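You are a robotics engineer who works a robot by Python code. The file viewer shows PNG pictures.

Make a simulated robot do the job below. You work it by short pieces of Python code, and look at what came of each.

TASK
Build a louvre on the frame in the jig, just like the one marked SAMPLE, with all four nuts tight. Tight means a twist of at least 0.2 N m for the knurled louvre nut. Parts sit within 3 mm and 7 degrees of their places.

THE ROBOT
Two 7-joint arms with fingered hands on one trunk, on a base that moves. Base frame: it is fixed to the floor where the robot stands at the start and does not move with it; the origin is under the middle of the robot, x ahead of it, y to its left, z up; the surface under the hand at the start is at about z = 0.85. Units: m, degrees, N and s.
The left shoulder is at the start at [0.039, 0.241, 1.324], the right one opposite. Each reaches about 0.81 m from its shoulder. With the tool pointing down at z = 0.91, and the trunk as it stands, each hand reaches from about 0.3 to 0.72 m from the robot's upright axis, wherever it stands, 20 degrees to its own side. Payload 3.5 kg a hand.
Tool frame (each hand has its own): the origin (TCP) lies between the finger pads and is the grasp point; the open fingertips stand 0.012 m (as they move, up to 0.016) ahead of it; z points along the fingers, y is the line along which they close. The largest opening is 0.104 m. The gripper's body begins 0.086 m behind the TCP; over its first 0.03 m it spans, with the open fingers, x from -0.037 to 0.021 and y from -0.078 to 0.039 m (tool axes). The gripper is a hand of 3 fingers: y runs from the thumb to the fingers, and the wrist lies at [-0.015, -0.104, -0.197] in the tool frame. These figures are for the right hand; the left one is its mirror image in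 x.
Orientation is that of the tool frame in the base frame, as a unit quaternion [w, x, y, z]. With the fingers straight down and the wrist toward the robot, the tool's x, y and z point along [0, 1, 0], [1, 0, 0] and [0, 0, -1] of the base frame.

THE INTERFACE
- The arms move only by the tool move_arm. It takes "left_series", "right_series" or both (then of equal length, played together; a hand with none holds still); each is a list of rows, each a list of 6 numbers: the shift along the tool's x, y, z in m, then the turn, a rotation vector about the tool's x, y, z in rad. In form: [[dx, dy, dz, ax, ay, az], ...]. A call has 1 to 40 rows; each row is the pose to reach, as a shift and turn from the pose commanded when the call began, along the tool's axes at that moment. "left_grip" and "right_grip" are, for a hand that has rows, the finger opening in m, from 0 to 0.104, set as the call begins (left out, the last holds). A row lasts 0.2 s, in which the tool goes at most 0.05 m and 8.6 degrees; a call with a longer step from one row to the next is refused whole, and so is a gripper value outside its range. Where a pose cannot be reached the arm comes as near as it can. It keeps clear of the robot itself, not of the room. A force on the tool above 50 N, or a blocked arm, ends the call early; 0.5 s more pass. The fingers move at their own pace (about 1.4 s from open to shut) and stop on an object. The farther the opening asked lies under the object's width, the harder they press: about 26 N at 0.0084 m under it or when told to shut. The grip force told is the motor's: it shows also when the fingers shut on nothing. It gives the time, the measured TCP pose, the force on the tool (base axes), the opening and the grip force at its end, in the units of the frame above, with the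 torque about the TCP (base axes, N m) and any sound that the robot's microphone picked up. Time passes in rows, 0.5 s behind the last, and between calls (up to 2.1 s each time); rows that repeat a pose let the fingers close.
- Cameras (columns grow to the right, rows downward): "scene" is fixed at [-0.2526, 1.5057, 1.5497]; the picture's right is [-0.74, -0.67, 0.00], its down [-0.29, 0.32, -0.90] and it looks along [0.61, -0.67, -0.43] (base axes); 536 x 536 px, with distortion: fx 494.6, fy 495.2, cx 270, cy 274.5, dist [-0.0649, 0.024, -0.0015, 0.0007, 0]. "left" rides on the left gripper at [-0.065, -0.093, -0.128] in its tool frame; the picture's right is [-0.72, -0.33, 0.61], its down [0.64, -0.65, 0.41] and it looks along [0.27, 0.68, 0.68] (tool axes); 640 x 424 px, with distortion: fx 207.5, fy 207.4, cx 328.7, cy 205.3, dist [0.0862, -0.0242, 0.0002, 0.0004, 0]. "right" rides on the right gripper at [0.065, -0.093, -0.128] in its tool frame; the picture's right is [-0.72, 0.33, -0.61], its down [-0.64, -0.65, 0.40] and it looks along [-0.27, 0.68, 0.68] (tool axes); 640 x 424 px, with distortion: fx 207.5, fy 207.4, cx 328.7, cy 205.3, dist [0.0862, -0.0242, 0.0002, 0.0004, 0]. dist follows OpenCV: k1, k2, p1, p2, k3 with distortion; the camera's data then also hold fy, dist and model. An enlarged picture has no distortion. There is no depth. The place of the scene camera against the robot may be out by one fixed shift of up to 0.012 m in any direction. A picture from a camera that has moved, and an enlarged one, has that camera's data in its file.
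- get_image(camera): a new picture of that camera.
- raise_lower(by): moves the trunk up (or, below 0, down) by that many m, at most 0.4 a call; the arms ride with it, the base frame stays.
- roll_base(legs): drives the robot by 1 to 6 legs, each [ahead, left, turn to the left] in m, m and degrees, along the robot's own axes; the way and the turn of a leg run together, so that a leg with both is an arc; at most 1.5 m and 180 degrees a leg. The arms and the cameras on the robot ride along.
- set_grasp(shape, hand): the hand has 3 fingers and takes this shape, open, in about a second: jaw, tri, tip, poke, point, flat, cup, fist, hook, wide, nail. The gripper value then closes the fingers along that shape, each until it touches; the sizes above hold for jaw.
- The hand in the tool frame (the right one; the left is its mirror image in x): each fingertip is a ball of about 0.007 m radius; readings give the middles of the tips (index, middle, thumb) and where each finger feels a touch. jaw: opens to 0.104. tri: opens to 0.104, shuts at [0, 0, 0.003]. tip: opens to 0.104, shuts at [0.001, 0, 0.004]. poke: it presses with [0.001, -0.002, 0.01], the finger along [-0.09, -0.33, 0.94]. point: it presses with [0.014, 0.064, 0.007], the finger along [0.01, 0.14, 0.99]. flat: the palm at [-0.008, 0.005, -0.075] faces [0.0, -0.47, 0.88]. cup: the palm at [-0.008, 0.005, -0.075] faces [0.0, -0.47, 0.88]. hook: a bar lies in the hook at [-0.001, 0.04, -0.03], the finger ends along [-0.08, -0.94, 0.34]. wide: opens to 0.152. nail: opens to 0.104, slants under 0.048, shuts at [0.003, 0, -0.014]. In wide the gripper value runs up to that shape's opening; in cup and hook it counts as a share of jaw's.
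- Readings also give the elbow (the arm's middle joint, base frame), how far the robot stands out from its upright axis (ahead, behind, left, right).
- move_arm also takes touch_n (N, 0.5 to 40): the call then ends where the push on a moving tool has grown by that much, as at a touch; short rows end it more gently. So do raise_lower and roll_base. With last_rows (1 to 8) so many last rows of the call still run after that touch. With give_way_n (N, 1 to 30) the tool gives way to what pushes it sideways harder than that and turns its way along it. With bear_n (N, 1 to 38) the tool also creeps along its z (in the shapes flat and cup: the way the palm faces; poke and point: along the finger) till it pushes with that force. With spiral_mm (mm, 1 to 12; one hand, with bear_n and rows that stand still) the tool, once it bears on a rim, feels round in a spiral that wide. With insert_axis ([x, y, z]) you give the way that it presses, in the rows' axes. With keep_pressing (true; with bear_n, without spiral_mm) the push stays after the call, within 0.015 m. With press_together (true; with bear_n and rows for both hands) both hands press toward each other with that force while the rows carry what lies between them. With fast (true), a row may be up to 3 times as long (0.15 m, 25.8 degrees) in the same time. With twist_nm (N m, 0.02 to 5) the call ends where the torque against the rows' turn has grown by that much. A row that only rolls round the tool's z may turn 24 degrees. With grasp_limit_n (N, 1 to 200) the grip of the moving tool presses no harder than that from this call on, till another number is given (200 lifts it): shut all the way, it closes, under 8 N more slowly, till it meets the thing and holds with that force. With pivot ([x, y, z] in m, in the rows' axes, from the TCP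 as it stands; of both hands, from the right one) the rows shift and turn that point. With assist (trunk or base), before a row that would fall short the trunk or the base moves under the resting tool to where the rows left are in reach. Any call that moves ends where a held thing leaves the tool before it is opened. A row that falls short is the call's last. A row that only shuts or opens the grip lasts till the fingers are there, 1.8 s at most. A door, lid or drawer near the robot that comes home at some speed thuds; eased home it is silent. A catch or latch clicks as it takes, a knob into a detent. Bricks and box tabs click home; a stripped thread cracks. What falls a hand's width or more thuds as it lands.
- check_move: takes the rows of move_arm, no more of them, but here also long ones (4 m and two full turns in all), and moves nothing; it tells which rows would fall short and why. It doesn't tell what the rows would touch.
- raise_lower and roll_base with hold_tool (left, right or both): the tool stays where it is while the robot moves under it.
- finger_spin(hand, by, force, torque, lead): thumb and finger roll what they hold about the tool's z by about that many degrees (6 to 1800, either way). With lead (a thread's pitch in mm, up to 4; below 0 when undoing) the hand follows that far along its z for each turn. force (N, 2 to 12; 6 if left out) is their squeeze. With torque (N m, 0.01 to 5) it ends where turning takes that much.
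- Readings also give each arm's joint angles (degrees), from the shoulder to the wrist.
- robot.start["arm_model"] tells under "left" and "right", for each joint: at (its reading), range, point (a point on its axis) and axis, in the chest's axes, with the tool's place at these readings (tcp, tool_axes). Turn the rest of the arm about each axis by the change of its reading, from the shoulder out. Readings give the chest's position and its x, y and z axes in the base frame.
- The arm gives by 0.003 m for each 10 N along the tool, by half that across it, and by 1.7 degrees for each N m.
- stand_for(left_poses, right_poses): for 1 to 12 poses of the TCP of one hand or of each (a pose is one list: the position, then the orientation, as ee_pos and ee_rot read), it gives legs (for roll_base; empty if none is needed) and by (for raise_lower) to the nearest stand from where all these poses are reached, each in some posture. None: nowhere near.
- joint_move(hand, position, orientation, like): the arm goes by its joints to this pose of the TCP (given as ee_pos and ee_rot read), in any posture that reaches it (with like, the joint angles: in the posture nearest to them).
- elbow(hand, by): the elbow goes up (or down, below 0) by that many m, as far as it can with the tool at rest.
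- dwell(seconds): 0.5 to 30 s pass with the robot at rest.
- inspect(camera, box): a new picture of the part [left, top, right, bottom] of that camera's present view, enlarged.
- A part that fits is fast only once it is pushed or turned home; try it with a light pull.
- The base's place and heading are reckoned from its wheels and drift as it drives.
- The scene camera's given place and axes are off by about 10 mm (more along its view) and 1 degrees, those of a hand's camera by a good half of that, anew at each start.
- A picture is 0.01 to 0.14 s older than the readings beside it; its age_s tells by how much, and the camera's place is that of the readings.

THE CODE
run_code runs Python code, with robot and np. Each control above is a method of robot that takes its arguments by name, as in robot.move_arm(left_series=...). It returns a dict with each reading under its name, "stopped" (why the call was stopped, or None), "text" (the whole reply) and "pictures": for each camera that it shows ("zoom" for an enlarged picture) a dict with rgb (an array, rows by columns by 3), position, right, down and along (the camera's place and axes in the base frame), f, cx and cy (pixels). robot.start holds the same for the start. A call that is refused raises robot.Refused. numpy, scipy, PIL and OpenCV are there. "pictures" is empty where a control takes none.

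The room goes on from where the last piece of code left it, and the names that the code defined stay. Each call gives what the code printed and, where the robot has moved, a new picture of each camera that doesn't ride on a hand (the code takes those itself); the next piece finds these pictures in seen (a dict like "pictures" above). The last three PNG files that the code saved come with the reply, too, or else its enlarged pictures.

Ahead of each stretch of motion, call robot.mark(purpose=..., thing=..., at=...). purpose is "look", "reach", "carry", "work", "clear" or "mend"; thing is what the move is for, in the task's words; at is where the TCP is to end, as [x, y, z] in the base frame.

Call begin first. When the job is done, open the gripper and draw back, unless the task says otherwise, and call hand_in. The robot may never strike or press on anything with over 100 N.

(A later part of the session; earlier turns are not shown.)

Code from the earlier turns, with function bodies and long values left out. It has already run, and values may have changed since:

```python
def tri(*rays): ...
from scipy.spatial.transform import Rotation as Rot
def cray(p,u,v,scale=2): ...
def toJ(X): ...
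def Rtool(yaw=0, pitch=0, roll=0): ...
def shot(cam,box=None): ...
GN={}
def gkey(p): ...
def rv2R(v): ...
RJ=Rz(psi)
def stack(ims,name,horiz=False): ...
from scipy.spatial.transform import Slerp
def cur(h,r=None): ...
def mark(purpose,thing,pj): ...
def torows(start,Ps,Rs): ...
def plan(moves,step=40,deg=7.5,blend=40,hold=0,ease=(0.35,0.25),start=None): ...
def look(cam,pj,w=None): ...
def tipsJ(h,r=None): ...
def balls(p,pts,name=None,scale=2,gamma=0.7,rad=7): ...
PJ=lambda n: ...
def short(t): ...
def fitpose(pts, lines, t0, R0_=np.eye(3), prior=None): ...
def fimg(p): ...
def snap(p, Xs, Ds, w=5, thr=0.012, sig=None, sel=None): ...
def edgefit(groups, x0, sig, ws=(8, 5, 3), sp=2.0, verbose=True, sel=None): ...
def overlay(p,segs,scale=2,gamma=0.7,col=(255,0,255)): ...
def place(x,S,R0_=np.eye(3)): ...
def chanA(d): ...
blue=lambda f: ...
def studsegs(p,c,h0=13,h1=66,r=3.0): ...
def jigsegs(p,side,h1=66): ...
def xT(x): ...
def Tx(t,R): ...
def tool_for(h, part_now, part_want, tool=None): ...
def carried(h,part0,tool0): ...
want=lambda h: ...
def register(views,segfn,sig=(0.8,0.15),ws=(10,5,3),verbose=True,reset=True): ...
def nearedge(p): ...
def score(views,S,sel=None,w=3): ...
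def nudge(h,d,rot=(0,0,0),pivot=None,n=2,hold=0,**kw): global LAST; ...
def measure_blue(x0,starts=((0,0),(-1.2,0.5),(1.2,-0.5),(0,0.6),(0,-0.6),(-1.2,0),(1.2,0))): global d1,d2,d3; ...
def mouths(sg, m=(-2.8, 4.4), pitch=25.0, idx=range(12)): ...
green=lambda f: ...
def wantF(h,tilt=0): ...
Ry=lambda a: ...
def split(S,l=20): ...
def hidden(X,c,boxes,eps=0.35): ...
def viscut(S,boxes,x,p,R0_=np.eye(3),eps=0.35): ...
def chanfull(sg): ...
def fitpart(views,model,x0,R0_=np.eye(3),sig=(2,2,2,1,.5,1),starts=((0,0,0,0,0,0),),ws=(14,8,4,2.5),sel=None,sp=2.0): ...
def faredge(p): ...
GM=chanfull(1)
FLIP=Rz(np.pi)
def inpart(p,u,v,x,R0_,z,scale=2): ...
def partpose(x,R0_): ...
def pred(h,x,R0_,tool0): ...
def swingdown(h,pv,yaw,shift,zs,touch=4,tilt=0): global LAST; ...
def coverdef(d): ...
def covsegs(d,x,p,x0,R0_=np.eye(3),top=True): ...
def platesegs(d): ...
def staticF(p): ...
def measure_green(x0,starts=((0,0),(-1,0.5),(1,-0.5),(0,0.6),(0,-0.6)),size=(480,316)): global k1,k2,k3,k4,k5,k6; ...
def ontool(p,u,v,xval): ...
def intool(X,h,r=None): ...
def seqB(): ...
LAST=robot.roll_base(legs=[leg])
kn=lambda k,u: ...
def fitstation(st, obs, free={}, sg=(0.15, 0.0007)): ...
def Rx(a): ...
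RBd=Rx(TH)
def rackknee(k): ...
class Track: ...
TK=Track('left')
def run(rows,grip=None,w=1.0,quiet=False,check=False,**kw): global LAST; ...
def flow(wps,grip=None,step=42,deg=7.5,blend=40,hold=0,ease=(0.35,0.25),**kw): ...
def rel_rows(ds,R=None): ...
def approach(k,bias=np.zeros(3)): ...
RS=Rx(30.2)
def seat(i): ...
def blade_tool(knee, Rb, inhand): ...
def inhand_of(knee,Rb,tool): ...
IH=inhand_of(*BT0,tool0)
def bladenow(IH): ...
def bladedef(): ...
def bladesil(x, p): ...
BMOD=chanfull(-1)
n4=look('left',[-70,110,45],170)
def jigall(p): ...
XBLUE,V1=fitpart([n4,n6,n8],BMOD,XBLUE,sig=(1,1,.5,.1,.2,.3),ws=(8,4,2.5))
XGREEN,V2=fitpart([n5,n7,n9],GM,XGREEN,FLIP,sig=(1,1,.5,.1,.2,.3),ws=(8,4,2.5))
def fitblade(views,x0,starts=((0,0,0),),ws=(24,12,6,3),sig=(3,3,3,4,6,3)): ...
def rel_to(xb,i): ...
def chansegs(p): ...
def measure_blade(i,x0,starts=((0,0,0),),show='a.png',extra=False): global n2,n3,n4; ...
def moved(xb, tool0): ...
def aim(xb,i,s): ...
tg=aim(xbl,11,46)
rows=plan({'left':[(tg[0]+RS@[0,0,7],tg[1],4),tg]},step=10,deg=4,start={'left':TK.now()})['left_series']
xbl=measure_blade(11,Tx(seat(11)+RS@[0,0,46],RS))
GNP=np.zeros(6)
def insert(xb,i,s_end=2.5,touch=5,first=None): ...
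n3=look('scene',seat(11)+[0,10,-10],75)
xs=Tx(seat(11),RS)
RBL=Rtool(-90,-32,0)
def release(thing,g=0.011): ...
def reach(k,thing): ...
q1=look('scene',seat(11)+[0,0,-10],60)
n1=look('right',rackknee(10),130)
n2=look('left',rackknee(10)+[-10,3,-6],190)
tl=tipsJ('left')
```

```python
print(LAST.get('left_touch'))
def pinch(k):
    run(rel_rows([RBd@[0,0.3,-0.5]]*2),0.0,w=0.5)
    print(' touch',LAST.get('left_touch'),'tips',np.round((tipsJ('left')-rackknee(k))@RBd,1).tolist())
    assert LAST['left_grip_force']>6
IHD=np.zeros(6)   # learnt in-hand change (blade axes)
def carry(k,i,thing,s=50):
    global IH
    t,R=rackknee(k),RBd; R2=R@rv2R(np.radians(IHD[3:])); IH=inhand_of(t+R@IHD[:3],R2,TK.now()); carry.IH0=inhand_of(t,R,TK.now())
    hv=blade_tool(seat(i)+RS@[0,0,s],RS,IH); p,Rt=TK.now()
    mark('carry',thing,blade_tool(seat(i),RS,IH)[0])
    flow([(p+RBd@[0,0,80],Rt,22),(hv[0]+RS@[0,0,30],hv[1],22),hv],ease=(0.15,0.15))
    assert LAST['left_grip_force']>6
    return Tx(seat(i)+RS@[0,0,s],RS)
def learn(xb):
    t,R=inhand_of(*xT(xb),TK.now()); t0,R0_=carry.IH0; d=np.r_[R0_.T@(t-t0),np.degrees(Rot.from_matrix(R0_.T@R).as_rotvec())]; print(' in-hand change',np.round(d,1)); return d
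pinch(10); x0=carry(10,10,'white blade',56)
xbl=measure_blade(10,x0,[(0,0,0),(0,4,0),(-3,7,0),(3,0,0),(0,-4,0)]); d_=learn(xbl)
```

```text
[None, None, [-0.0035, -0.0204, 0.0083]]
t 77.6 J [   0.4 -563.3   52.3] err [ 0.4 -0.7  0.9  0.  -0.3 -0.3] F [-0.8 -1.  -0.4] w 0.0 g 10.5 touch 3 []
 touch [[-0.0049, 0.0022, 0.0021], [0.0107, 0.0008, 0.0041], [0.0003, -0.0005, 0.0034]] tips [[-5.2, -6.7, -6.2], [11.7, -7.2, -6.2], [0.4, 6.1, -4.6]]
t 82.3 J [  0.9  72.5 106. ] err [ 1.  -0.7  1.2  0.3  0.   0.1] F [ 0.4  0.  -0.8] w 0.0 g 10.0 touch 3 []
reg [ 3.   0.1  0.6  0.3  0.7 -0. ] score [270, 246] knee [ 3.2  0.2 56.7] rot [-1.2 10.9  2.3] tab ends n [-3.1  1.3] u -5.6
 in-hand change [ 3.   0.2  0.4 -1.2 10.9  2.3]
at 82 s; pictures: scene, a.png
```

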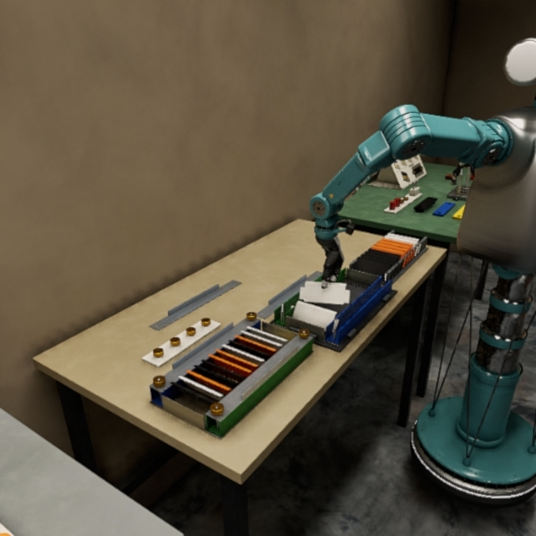

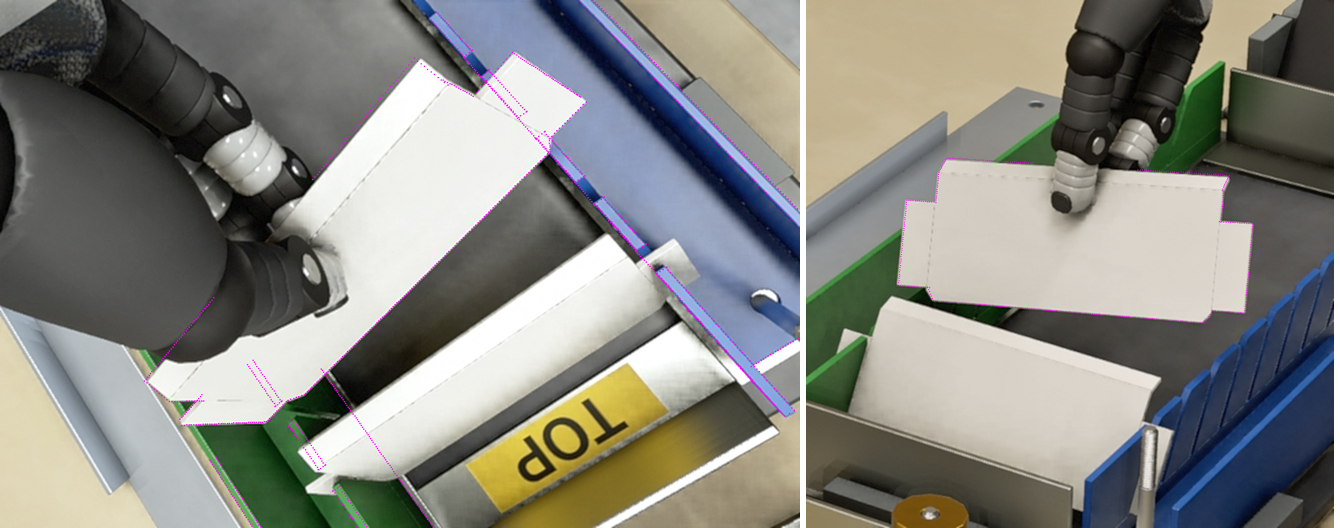

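```python
print(LAST['left_fingertips'],LAST.get('left_touch'))
def square(xb,i,s=46):
    tg=aim(xb,i,s); s0=((xb[:3]-seat(i))@RS)[2]
    run(plan({'left':[(tg[0]+RS@[0,0,(s0-s)*0.55],tg[1],3),tg]},step=10,deg=5,start={'left':TK.now()})['left_series'],check=True)
square(xbl,10)
xbl=measure_blade(10,Tx(seat(10)+RS@[0,0,46],RS)); d_=learn(xbl)
```

```text
[[-0.0058, 0.0064, 0.0031], [0.0111, 0.006, 0.004], [0.0006, -0.0065, 0.0028]] [[-0.006, 0.0023, 0.0029], [0.0113, 0.0011, 0.0039], [-0.0004, -0.0006, 0.0023]]
t 83.6 J [-2.3 78.5 95.7] err [ 0.3 -0.2  0.5  0.   0.   0.1] F [-1.4  0.1  0.4] w 0.0 g 9.9 touch 3 []
reg [1.3 0.  1.3 0.4 0.5 0. ] score [264, 289] knee [-0.3  0.1 43.9] rot [-0.8 -0.1  0.2] tab ends n [-0.7 -0.4] u -0.3
 in-hand change [ 2.2  0.2 -1.7 -2.  10.8  2.5]
at 84 s; pictures: scene, a.png
```

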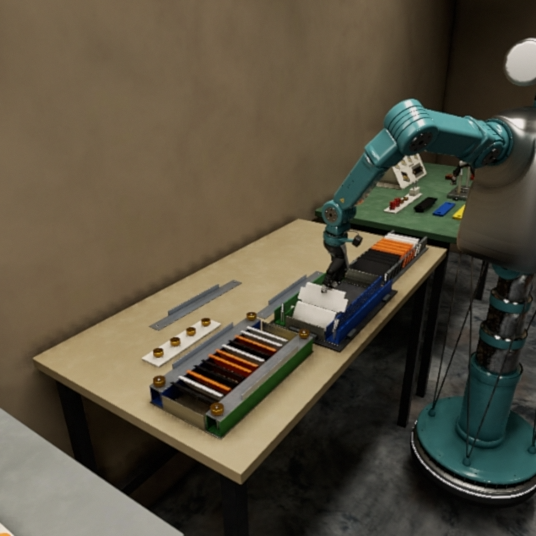

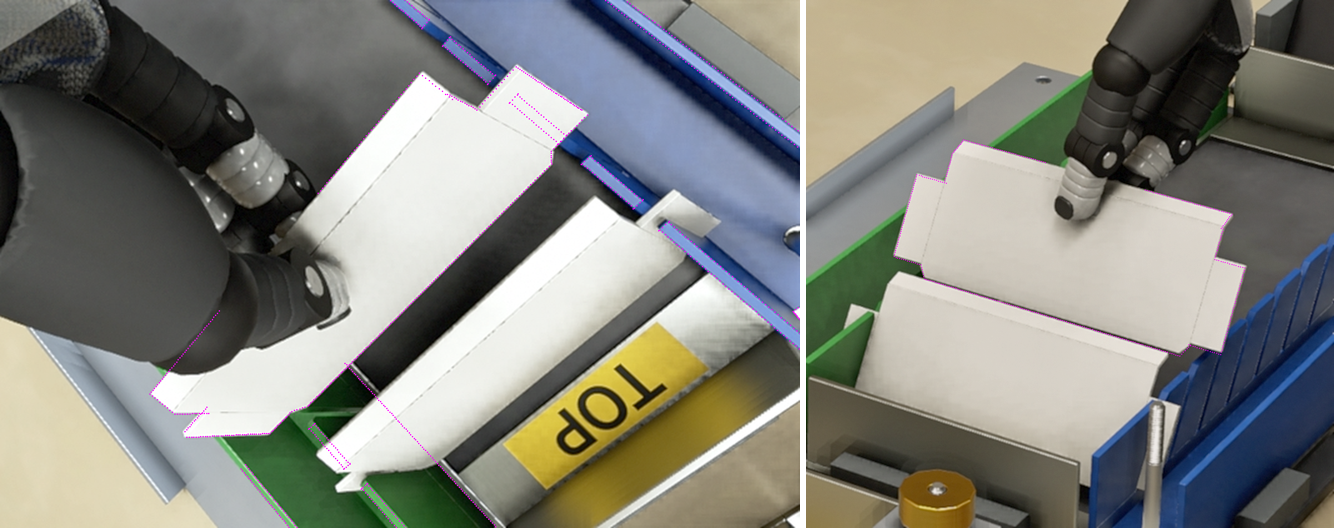

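```python
insert(xbl,10,4.0); assert not LAST['stopped']
release('white blade',0.009)
RBL0=Rtool(-90,-32,0); RBL=RJ@rv2R(RBd[:,2]*np.radians(-2.0))@RJ.T@RBL0
reach(9,'white blade')
def seated(i,show='b.png',w=60):
    global q1
    q1=look('scene',seat(i)+[0,0,-5],w); xs=Tx(seat(i),RS)
    S=np.array([[[-59,-6.5,6.5],[59,-6.5,6.5]],[[59,0,0],[59,-6.5,6.5]],[[-59,0,0],[-59,-6.5,6.5]],[[-59,0,0],[59,0,0]],[[60,0,-12],[71.7,0,-12]],[[-60,0,-12],[-71.7,0,-12]]])
    im=overlay(q1,place(xs,S))
    if show: im.resize((700,700)).save(show)
    return im
seated(10)
pinch(9)
n2=look('left',rackknee(9)+[-10,3,-6],220); xr=Tx(rackknee(9),RBd); overlay(n2,place(xr,bladesil(xr,n2))).resize((800,528)).save('a.png')
```

```text
t 85.8 J [-1.9 97.  61.1] err [ 0.2 -1.6  0.5 -0.4  0.   0.3] F [ 0.   0.6 -0.8] w 0.0 g 9.8 touch 3 []
t 86.9 J [-3.1 85.8 71.6] err [-0.8  0.4  0.1 -0.2  0.1  0.2] F [-0.  -0.1 -0.1] w 0.0098 g 0.0 touch 0 []
t 91.4 J [   0.9 -533.4   49.9] err [ 0.8 -0.3 -1.2 -0.   0.2 -0. ] F [-0.3 -1.   0.8] w 0.0179 g 0.1 touch 3 []
 tips in blade axes [[-5.4, -16.4, -7.3], [12.5, -17.2, -9.6], [1.3, 12.6, -5.3]]
t 92.8 J [  -0.1 -532.9   50.1] err [-0.2 -0.3 -0.7  0.1  0.1 -0. ] F [0.5 0.7 0.8] w 0.0 g 9.7 touch 3 []
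 touch [[-0.0058, 0.0021, 0.0036], [0.0113, 0.0001, 0.0043], [-0.0002, -0.0013, 0.0019]] tips [[-5.7, -7.0, -9.0], [10.9, -8.3, -8.5], [0.5, 5.5, -5.9]]
at 93 s; pictures: scene, b.png, a.png
```

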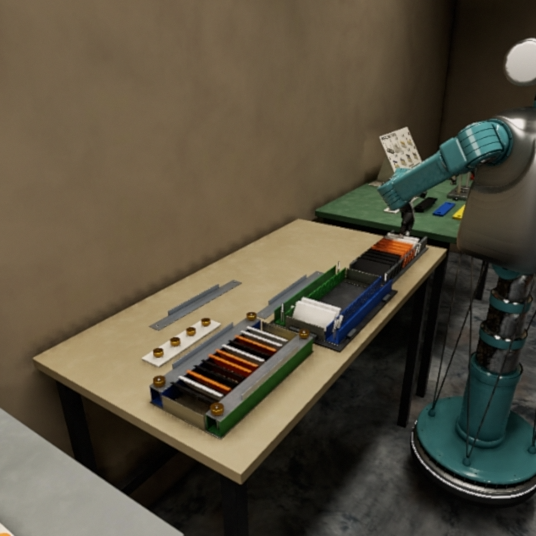

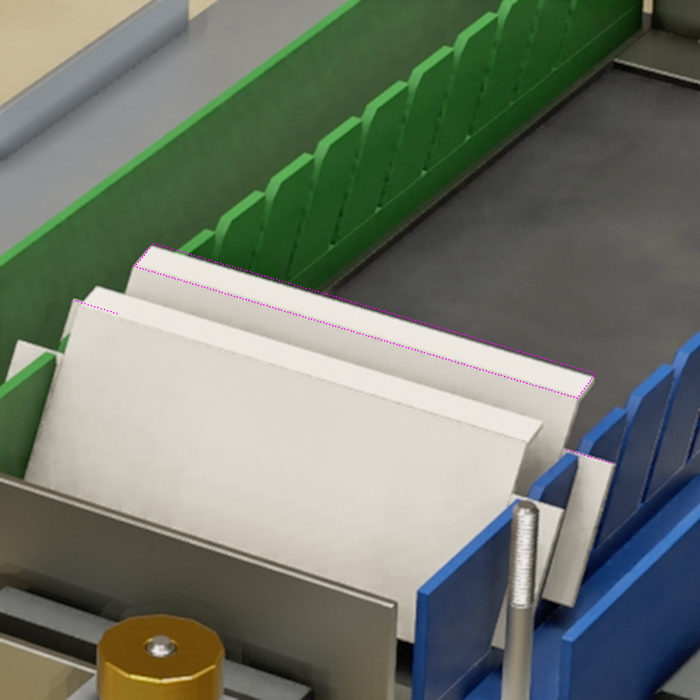

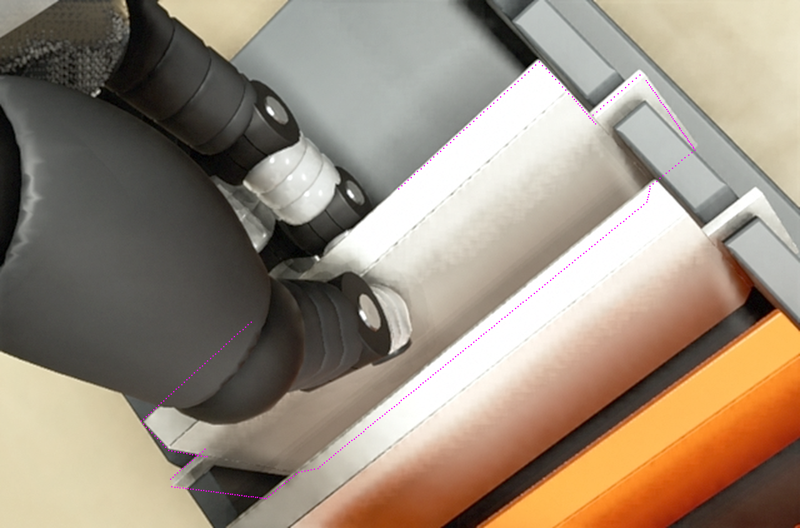

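```python
IHD=np.array([1,0,0,-1.5,4,2.0])
x0=carry(9,7,'white blade',54)
ST_=[(0,0,0),(0,4,0),(0,7,0),(0,-4,0),(0,-7,0)]
xbl=measure_blade(7,x0,ST_); d_=learn(xbl)
```

```text
t 97.1 J [ -1.7  -0.5 101.6] err [-0.6 -0.  -0.5  0.1  0.2 -0.1] F [-0.8 -0.2 -0.9] w 0.0 g 9.8 touch 3 []
reg [ 0.1  0.6 -0.2 -0.  -0.1  0.1] score [318, 286] knee [-2.4  0.5 53.2] rot [ 1.1  1.1 -3.6] tab ends n [ 5.1 -2.3] u -3.3
 in-hand change [-1.4  0.4 -0.6 -0.6  5.  -1.6]
at 97 s; pictures: scene, a.png
```

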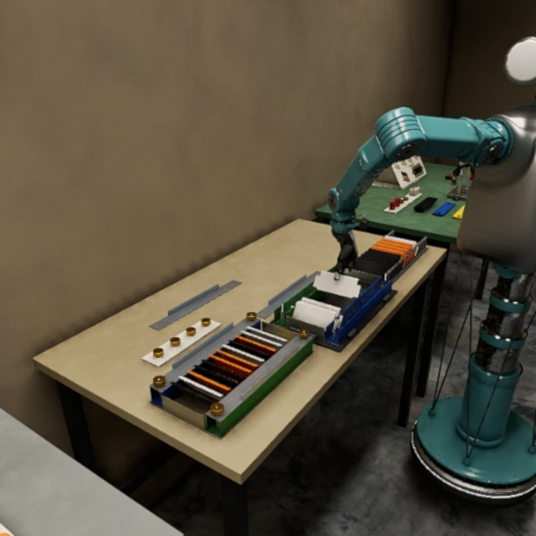

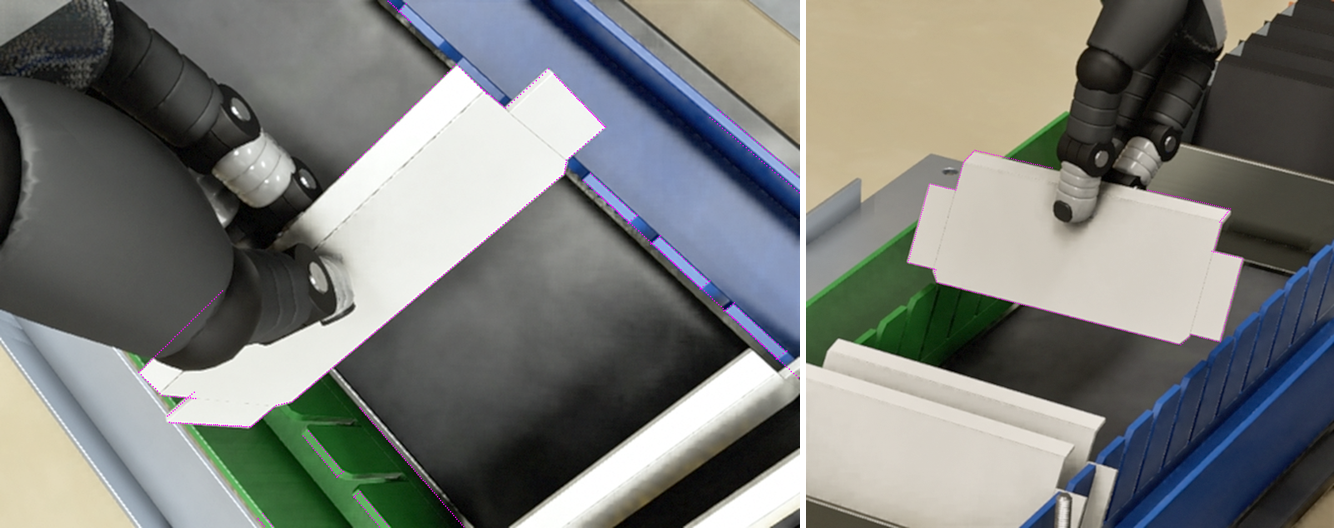

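```python
def insert(xb,i,s_end=2.5,touch=5):
    t,R=xT(xb); s0=((t-seat(i))@RS)[2]; ang=np.degrees(Rot.from_matrix(RS.T@R).magnitude()); s1=min(s0-1.5,48.5)
    tg=aim(xb,i,s1); p,Rt=TK.now(); n=max(1,int(np.ceil(ang/3.0))); sl=Slerp([0,1],Rot.from_matrix([Rt,tg[1]]))
    T=[(p+(tg[0]-p)*k+RS@[0,0,(s0-s1)*(k-k*k)],sl(k).as_matrix()) for k in np.arange(1,n+1)/n]
    T+=[aim(xb,i,s) for s in np.linspace(s1,s_end,int(np.ceil((s1-s_end)/4.9))+1)[1:]]
    r=run(torows(TK.now(),[t[0] for t in T],[t[1] for t in T]),touch_n=touch,check=True); assert not r['stopped']
def verify_in(i,s,show='a.png'):
    global n2,n3
    xs=Tx(seat(i)+RS@[0,0,s],RS); n2=look('left',xs[:3]+[-10,15,-20],260); n3=look('scene',xs[:3]+[0,10,-10],70)
    stack([overlay(n2,place(xs,bladesil(xs,n2))).resize((800,528)),overlay(n3,place(xs,bladesil(xs,n3))).resize((528,528))],show,True)
insert(xbl,7,2.5); verify_in(7,2.5)
```

```text
t 100.0 J [ 1.7 24.6 56.7] err [ 0.2  0.  -1.3  0.2  0.   0.1] F [-0.   1.1  1.1] w 0.0 g 9.7 touch 3 []
at 100 s; pictures: scene, a.png
```

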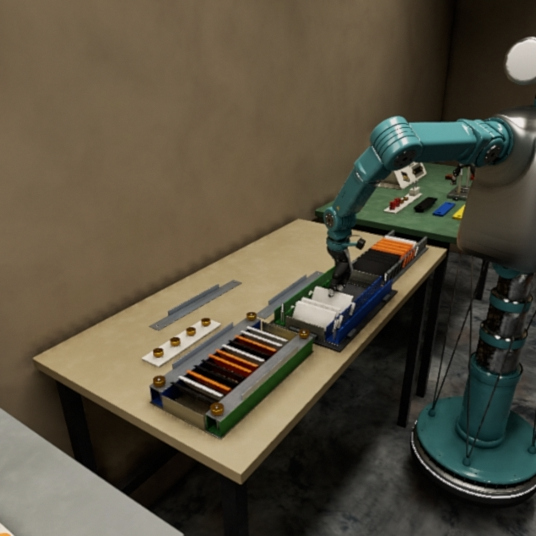

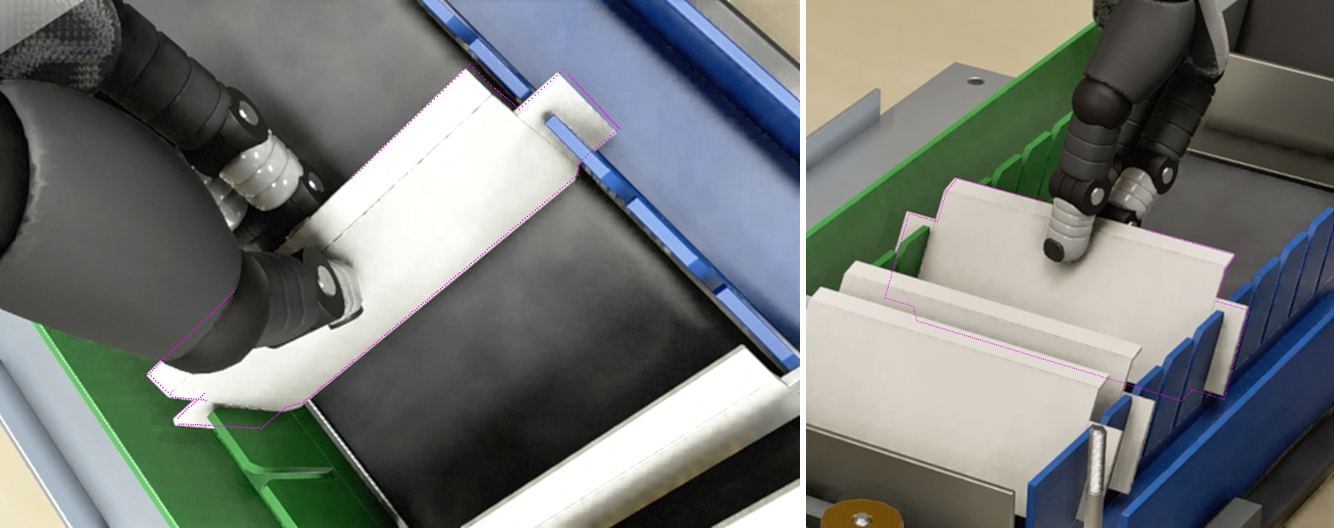

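```python
for n,a,b in [('PIP',(n2,247*1.6,113*1.6),(n3,357*2.03,174*2.03)),('DIP',(n2,315*1.6,184*1.6),(n3,327*2.03,222*2.03)),('tIP',(n2,323*1.6,281*1.6),(n3,292*2.03,196*2.03))]:
    X,e=tri(cray(*a),cray(*b)); print(n,intool(X,'left'),np.round((toJ(X)*1000-seat(7)-RS@[0,0,2])@RS,1),e)
RBL=RJ@rv2R(RBd[:,2]*np.radians(-1.2))@RJ.T@RBL0; GR=np.array([0,-1.9,-2.9])
release('white blade',0.011)
reach(8,'white blade'); im=seated(7,None)
pinch(8); IHD=np.array([0.3,0.3,-0.3,-1,6,0.0])
x0=carry(8,1,'white blade',54)
xbl=measure_blade(1,x0,ST_); d_=learn(xbl); im.resize((500,500)).save('b.png')
```

```text
PIP [-15.3  19.6 -35.7] [-16.3 -23.2  29.7] [0.6, 0.6]
DIP [-14.7   8.9 -14.3] [-13.8 -11.7   8.8] [0.1, 0.1]
tIP [ -8.4 -17.2 -18.3] [-7.8 14.2 14.3] [0.4, 0.4]
t 101.3 J [ 2.5 11.7 69.7] err [ 1.   0.3  0.9  0.2  0.1 -0. ] F [ 0.4 -0.2  0.4] w 0.0104 g 0.0 touch 0 []
t 105.1 J [   1.6 -503.2   51.1] err [ 1.5  0.4 -0.2  0.1 -0.   0.1] F [ 1.   0.6 -0.4] w 0.0129 g 0.0 touch 3 []
 tips in blade axes [[-4.5, -15.7, -8.2], [12.8, -15.6, -7.7], [2.5, 13.5, -6.8]]
t 106.3 J [   1.6 -502.9   51. ] err [ 1.4  0.2 -0.   0.1 -0.   0. ] F [-0.4  0.2 -0.8] w 0.0 g 10.4 touch 3 []
 touch [[-0.0064, 0.0024, 0.0032], [0.0107, 0.0007, 0.0039], [-0.0001, -0.0015, 0.0023]] tips [[-4.2, -7.2, -7.9], [12.9, -7.3, -7.5], [2.2, 5.2, -6.3]]
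t 109.7 J [  -0.5 -150.8  101.9] err [-0.3  0.8 -0.6  0.1  0.2  0.1] F [-0.1  0.  -0.1] w 0.0 g 9.7 touch 3 []
reg [ 2.8  1.6 -2.1  0.   0.7  0.2] score [213, 308] knee [-1.4 -0.1 54. ] rot [-1.3 -5.7 -1.3] tab ends n [-0.  -2.6] u 3.2
 in-hand change [-1.1  0.1 -0.1 -2.4  0.3 -1.2]
at 110 s; pictures: scene, a.png, b.png
```

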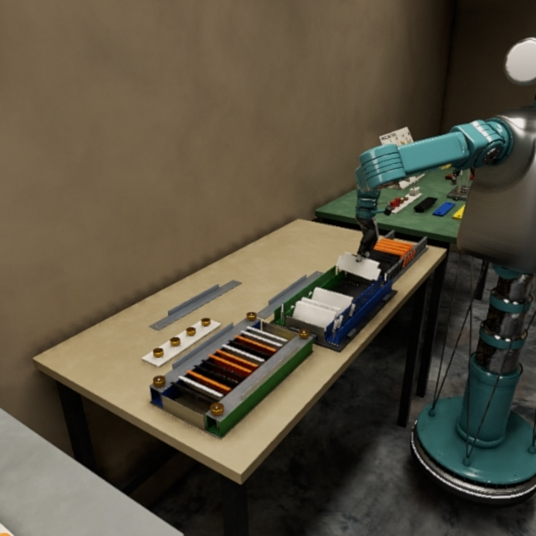

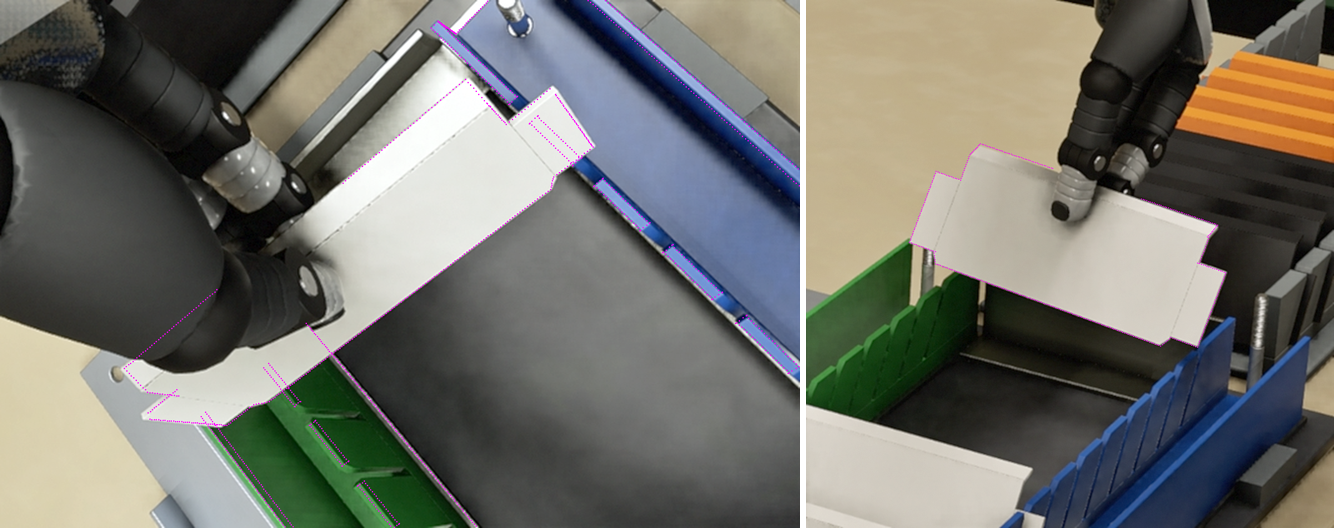

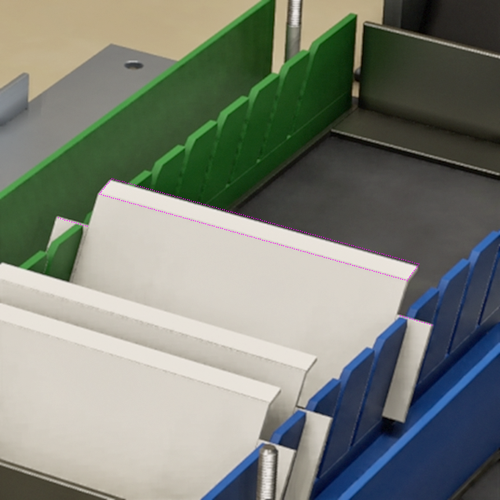

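```python
insert(xbl,1,2.5); verify_in(1,2.5,'c.png')
release('white blade',0.011)
GR=np.array([-0.7,-1.9,-2.9])
reach(7,'orange blade'); im=seated(1,None)
pinch(7); IHD=np.array([0,0.2,-0.3,-1.5,2.5,-0.8])
x0=carry(7,9,'orange blade',55)
xbl=measure_blade(9,x0,ST_); d_=learn(xbl); im.resize((500,500)).save('b.png')
```

```text
t 112.6 J [   2.3 -124.5   56.8] err [ 1.3  0.8 -1.1  0.   0.1  0. ] F [-0.6  1.1  0.1] w 0.0 g 10.3 touch 3 []
t 113.9 J [   1.3 -139.4   70. ] err [ 0.2 -0.8  1.3 -0.2  0.  -0. ] F [-0.3 -0.1  0.2] w 0.0128 g 0.1 touch 0 []
t 117.0 J [  -1. -473.   51.] err [-0.2  0.7 -0.3 -0.   0.2  0.1] F [0.6 0.6 0.4] w 0.0147 g 0.0 touch 0 []
 tips in blade axes [[-6.9, -17.3, -7.6], [9.6, -16.8, -7.7], [-0.6, 13.3, -6.3]]
t 118.2 J [  -2.6 -472.6   51.7] err [-1.7  0.5  0.6 -0.   0.2  0.2] F [-0.2 -1.   0.3] w 0.0002 g 10.1 touch 3 []
 touch [[-0.0065, 0.0006, 0.002], [0.0108, -0.0004, 0.0038], [0.0, -0.0019, 0.0019]] tips [[-9.3, -5.1, -7.4], [9.1, -5.9, -6.2], [-2.6, 7.0, -6.3]]
t 122.5 J [ -2.   49.7 102.9] err [-0.9  1.3 -0.5  0.1  0.4  0.3] F [-0.2  1.  -0.9] w 0.0002 g 10.6 touch 3 []
reg [ 0.7  0.4 -0.9  0.   0.2 -0.2] score [325, 277] knee [ 0.1  2.6 54.1] rot [-4.1 -0.7 -4.9] tab ends n [ 4.3 -5.8] u 0.5
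 in-hand change [ 0.2  2.7 -1.3 -5.7  1.8 -5.6]
at 122 s; pictures: scene, c.png, a.png, b.png
```

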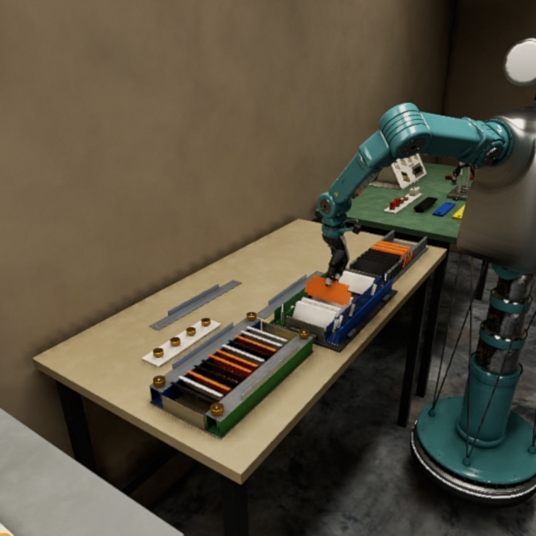

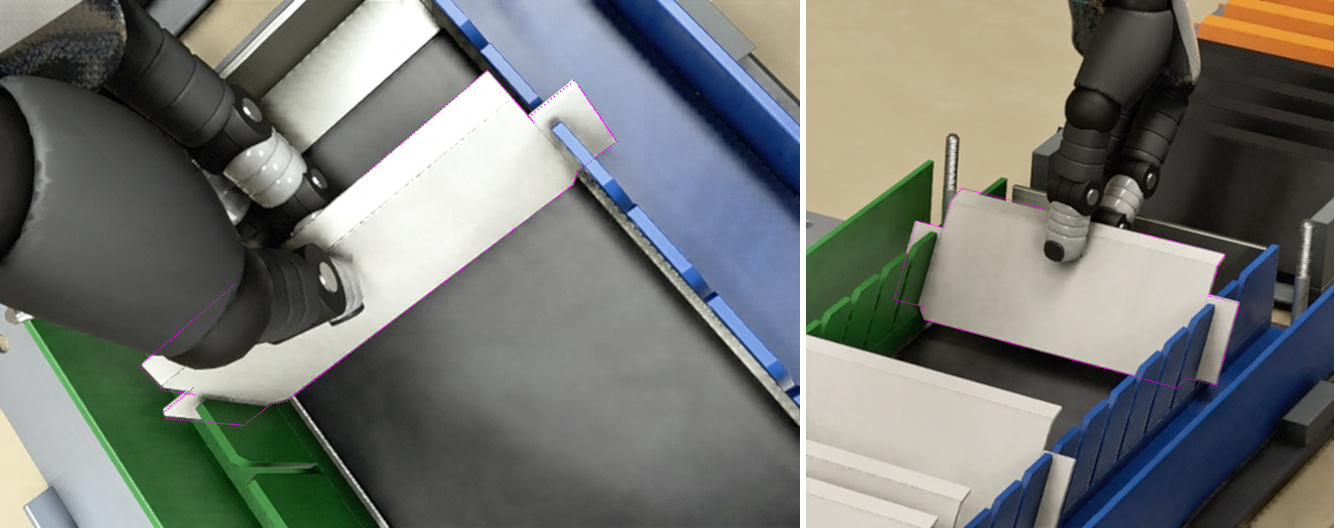

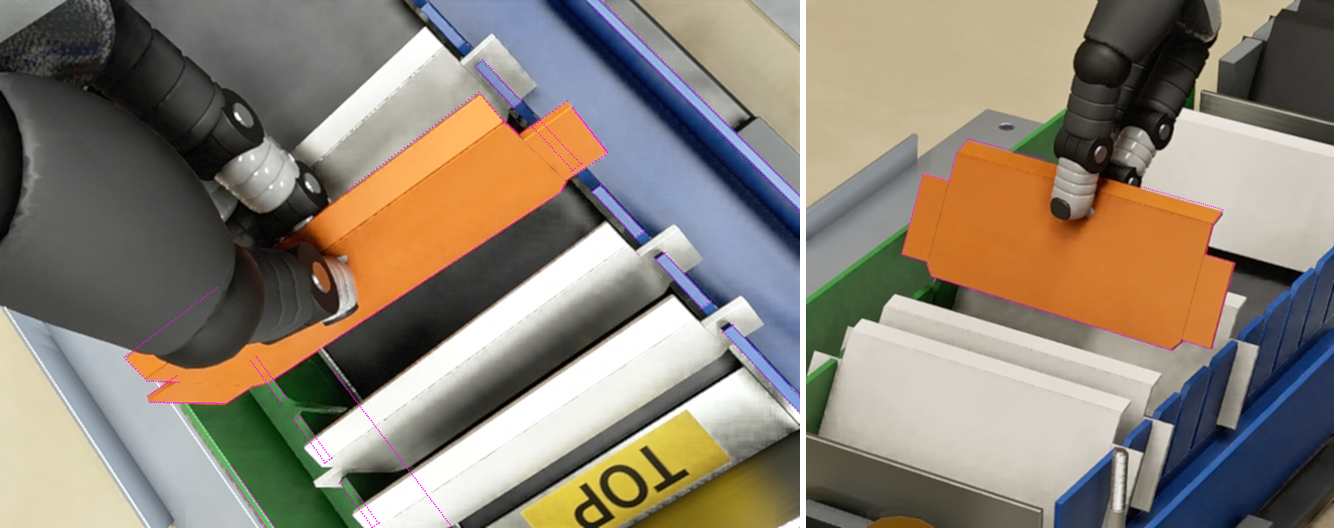

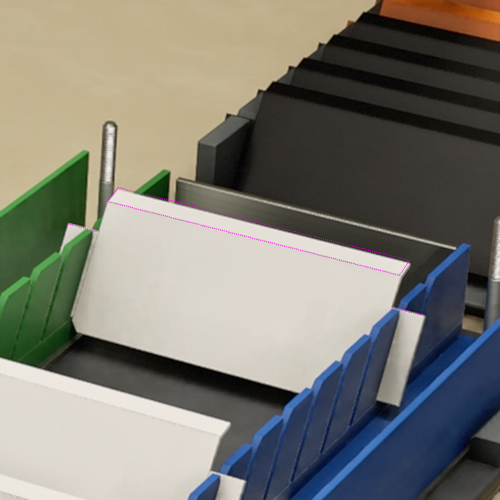

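```python
def release(thing,i,g=0.009):
    p,R=TK.now(); n0=((p-seat(i))@RS)[1]; nt=1.5-g*500
    ds=[RS@[0,nt-n0+a,b] for a,b in ((0,0.2),(-0.3,1.5),(-2,7),(-4.5,16))]
    mark('clear',thing,p+ds[-1]); run(rel_rows(ds),g,w=0.7)
insert(xbl,9,4.5); verify_in(9,4.5,'c.png'); print(LAST['left_fingertips'],LAST['left_touch'])
```

```text
STOP/RESET stopped in row 12 (left hand): the force on the tool changed by as much as was asked; the commanded pose now lies on the row's line, as far along as the tool got
t 125.5 J [-0.8 69.4 65.1] err [0. 0. 0. 0. 0. 0.] F [1.8 0.7 0.4] w 0.0002 g 10.6 touch 3 []
Traceback (most recent call last):
  File "code84", line 6, in <module>
    insert(xbl,9,4.5); verify_in(9,4.5,'c.png'); print(LAST['left_fingertips'],LAST['left_touch'])
    ~~~~~~^^^^^^^^^^^
  File "code81", line 7, in insert
    r=run(torows(TK.now(),[t[0] for t in T],[t[1] for t in T]),touch_n=touch,check=True); assert not r['stopped']
                                                                                                 ^^^^^^^^^^^^^^^^
AssertionError
at 126 s; pictures: scene
```

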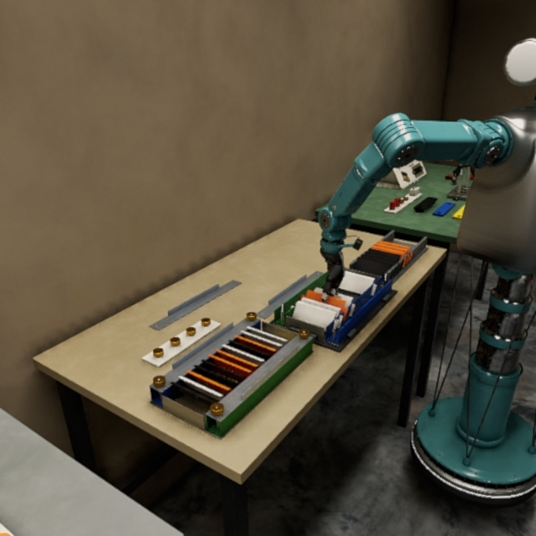

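```python
print(LAST['left_fingertips'],LAST['left_touch'],LAST['left_wrist_torque'])
verify_in(9,11,'c.png')
n3=look('scene',seat(9)+[0,0,0],50); xs=Tx(seat(9)+RS@[0,0,11],RS); overlay(n3,place(xs,bladesil(xs,n3))).save('a.png')
```

```text
[[-0.0053, 0.0028, 0.004], [0.0113, 0.0047, 0.0044], [-0.0003, -0.0077, 0.0033]] [[-0.0072, 0.0005, 0.002], [0.0113, 0.0003, 0.0044], [0.0001, -0.0029, 0.0026]] [-0.06, -0.02, 0.02]
at 126 s; pictures: c.png, a.png
```

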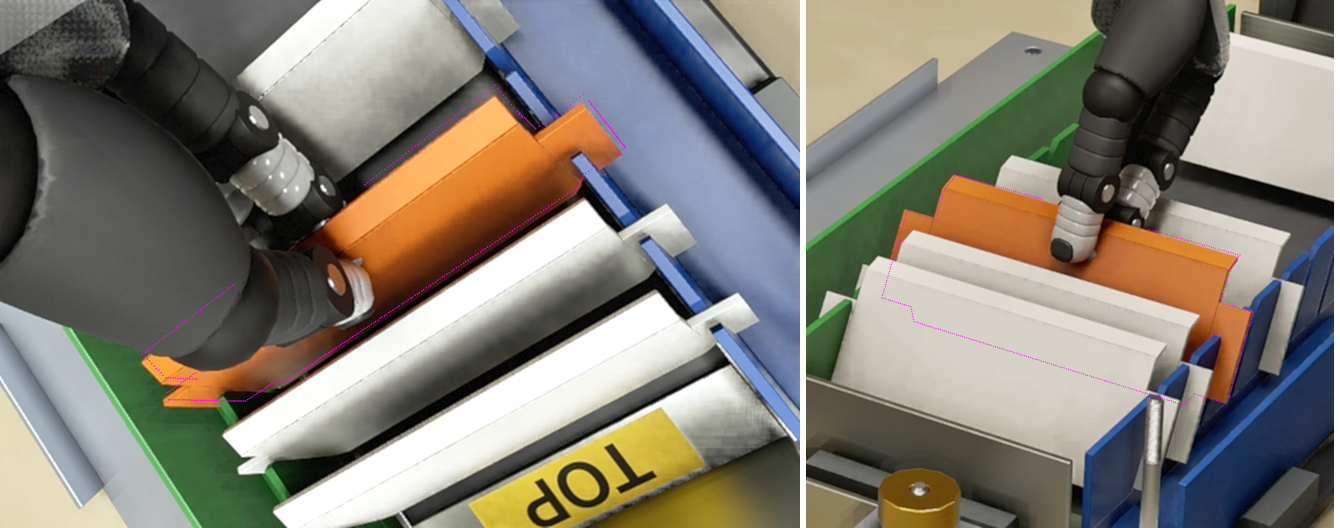

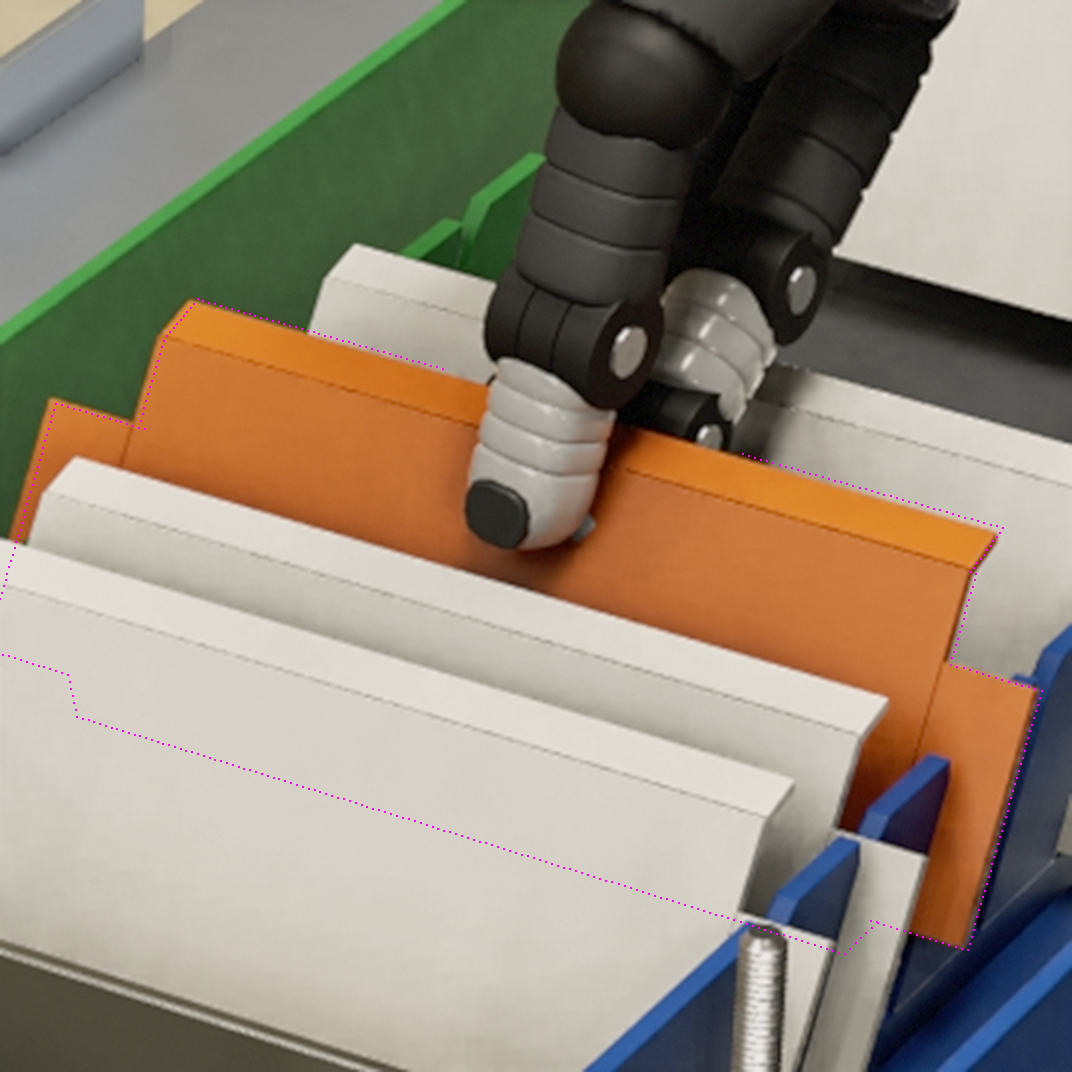

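```python
GN[gkey(n2)]=np.zeros(6); cs=chansegs(n2); cs=cs[(cs[:,0,0]<0)&(abs(cs[:,0,1]-90)<130)]
n4=look('left',[-75,100,45],200); register([n2,n4],lambda p:cs,sig=(1.2,0.15),ws=(12,6,3),verbose=False)
FJ={}
for n,a,b in [('PIP',(n2,258*1.6,121*1.6),(n3,802,288)),('DIP',(n2,326*1.6,187*1.6),(n3,708,437)),('tIP',(n2,335*1.6,283*1.6),(n3,628,355))]:
    X,e=tri(cray(*a),cray(*b)); FJ[n]=intool(X,'left'); print(n,FJ[n],np.round((toJ(X)*1000-seat(9))@RS,1),e)
print(np.round((tipsJ('left')-seat(9))@RS,1)); print(np.degrees(Rot.from_matrix(RS.T@RJ.T@cur('left')[1]@Rx(180).T).as_rotvec()))
n1=look('right',seat(9),110); balls(n1,tipsJ('left'),'a.png')
```

```text
PIP [-15.9  16.1 -35.3] [-15.9 -24.   40.7] [0.4, 0.4]
DIP [-13.8   8.5 -11.9] [-13.7 -13.6  18.5] [0.0, 0.0]
tIP [ -8.2 -17.4 -16.1] [-10.3  12.   25.8] [0.4, 0.4]
[[-5.3 -5.5  3.6]
 [11.4 -6.   3.6]
 [-1.2  5.2  5.7]]
[ 6.6592 -1.7455  4.478 ]
at 126 s; pictures: a.png
```

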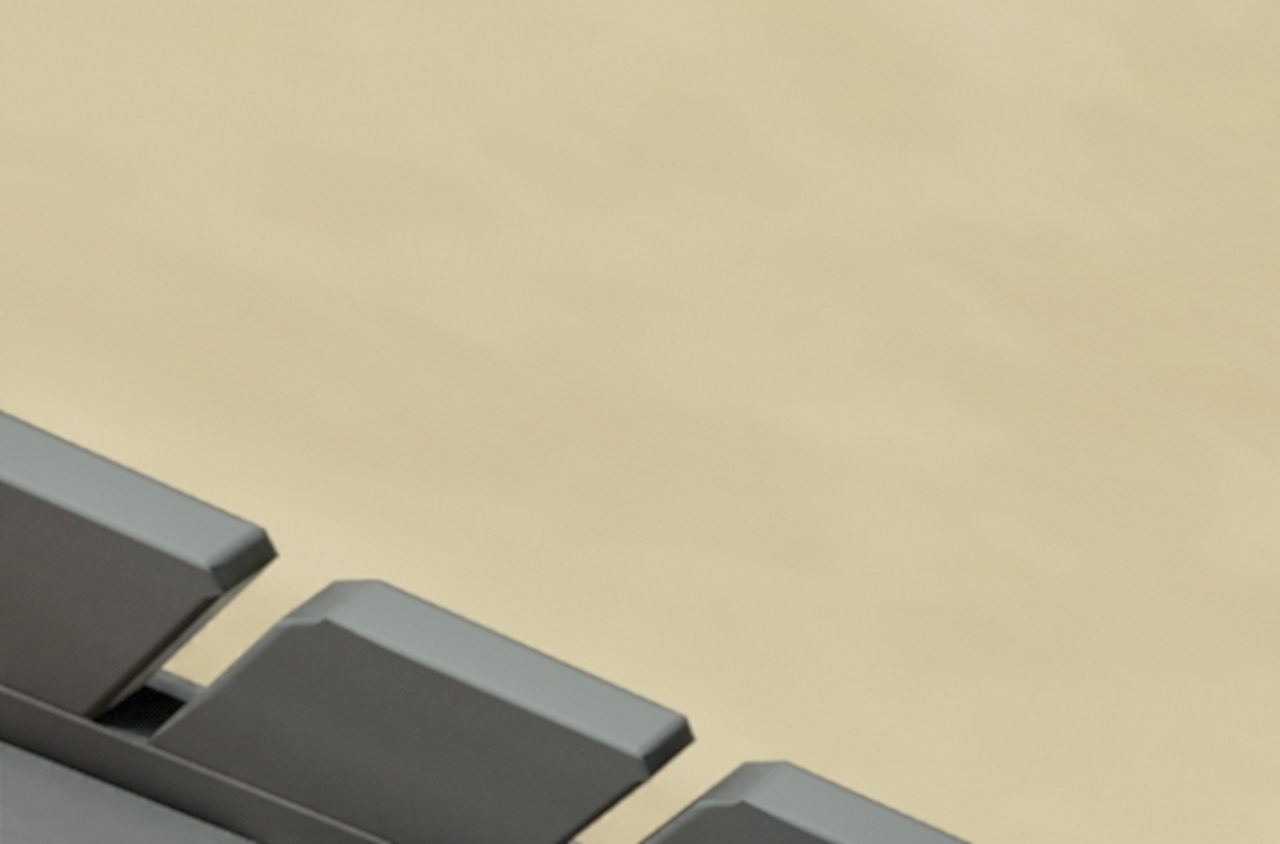

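```python
release('orange blade',9,0.013)
seated(9,'b.png',50)
```

```text
t 126.8 J [ 0.1 56.9 75.6] err [ 0.4  0.6  0.   0.1 -0.  -0. ] F [1.2 2.9 4.5] w 0.0165 g 0.1 touch 3 []
at 127 s; pictures: scene, b.png
```

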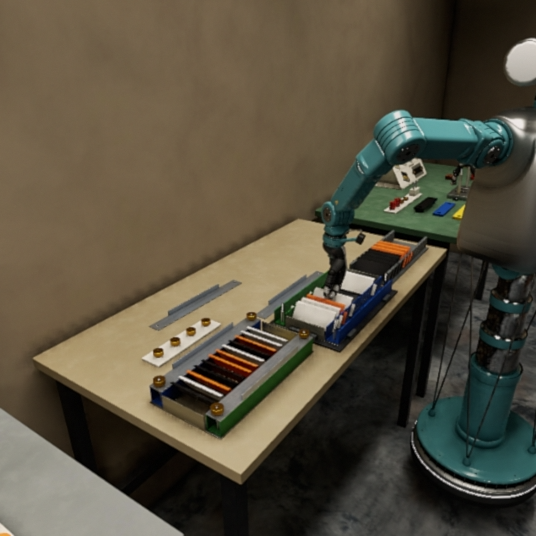

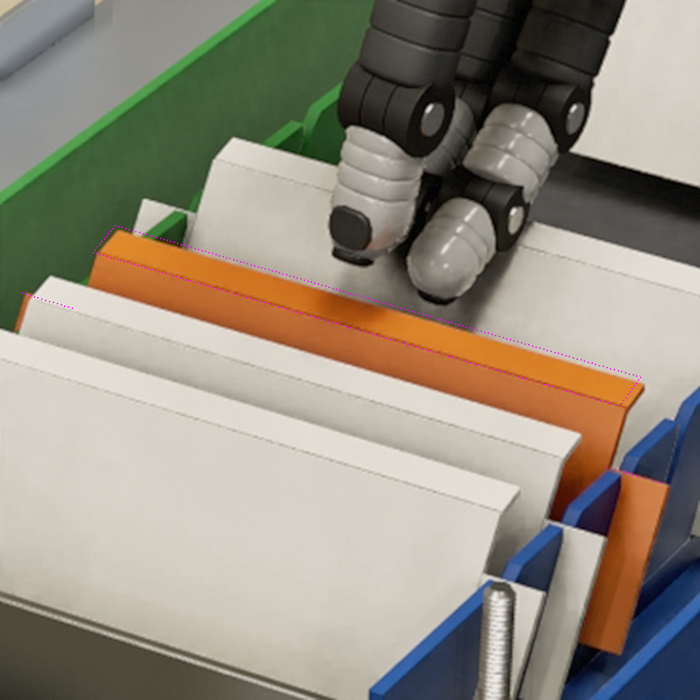

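```python
print(LAST['left_fingertips'],LAST['left_touch']); p,R=cur('left')
for t in LAST['left_touch']:
    if t: X=p+(R@np.array(t))@RJ*1000; print(X,(X-seat(9))@RS,(X-seat(7))@RS)
n2=shot('left',[250,140,400,280]); balls(n2,tipsJ('left'),'a.png')
```

```text
[[-0.0062, 0.0159, 0.0032], [0.0106, 0.0129, 0.0029], [-0.0003, -0.0162, 0.0027]] [None, [0.0106, 0.036, -0.0054], None]
[13.4121 25.5058 59.0507] [ 13.8621 -43.6858  24.916 ] [13.8621 -0.4202 -0.2652]
at 127 s; pictures: a.png
```

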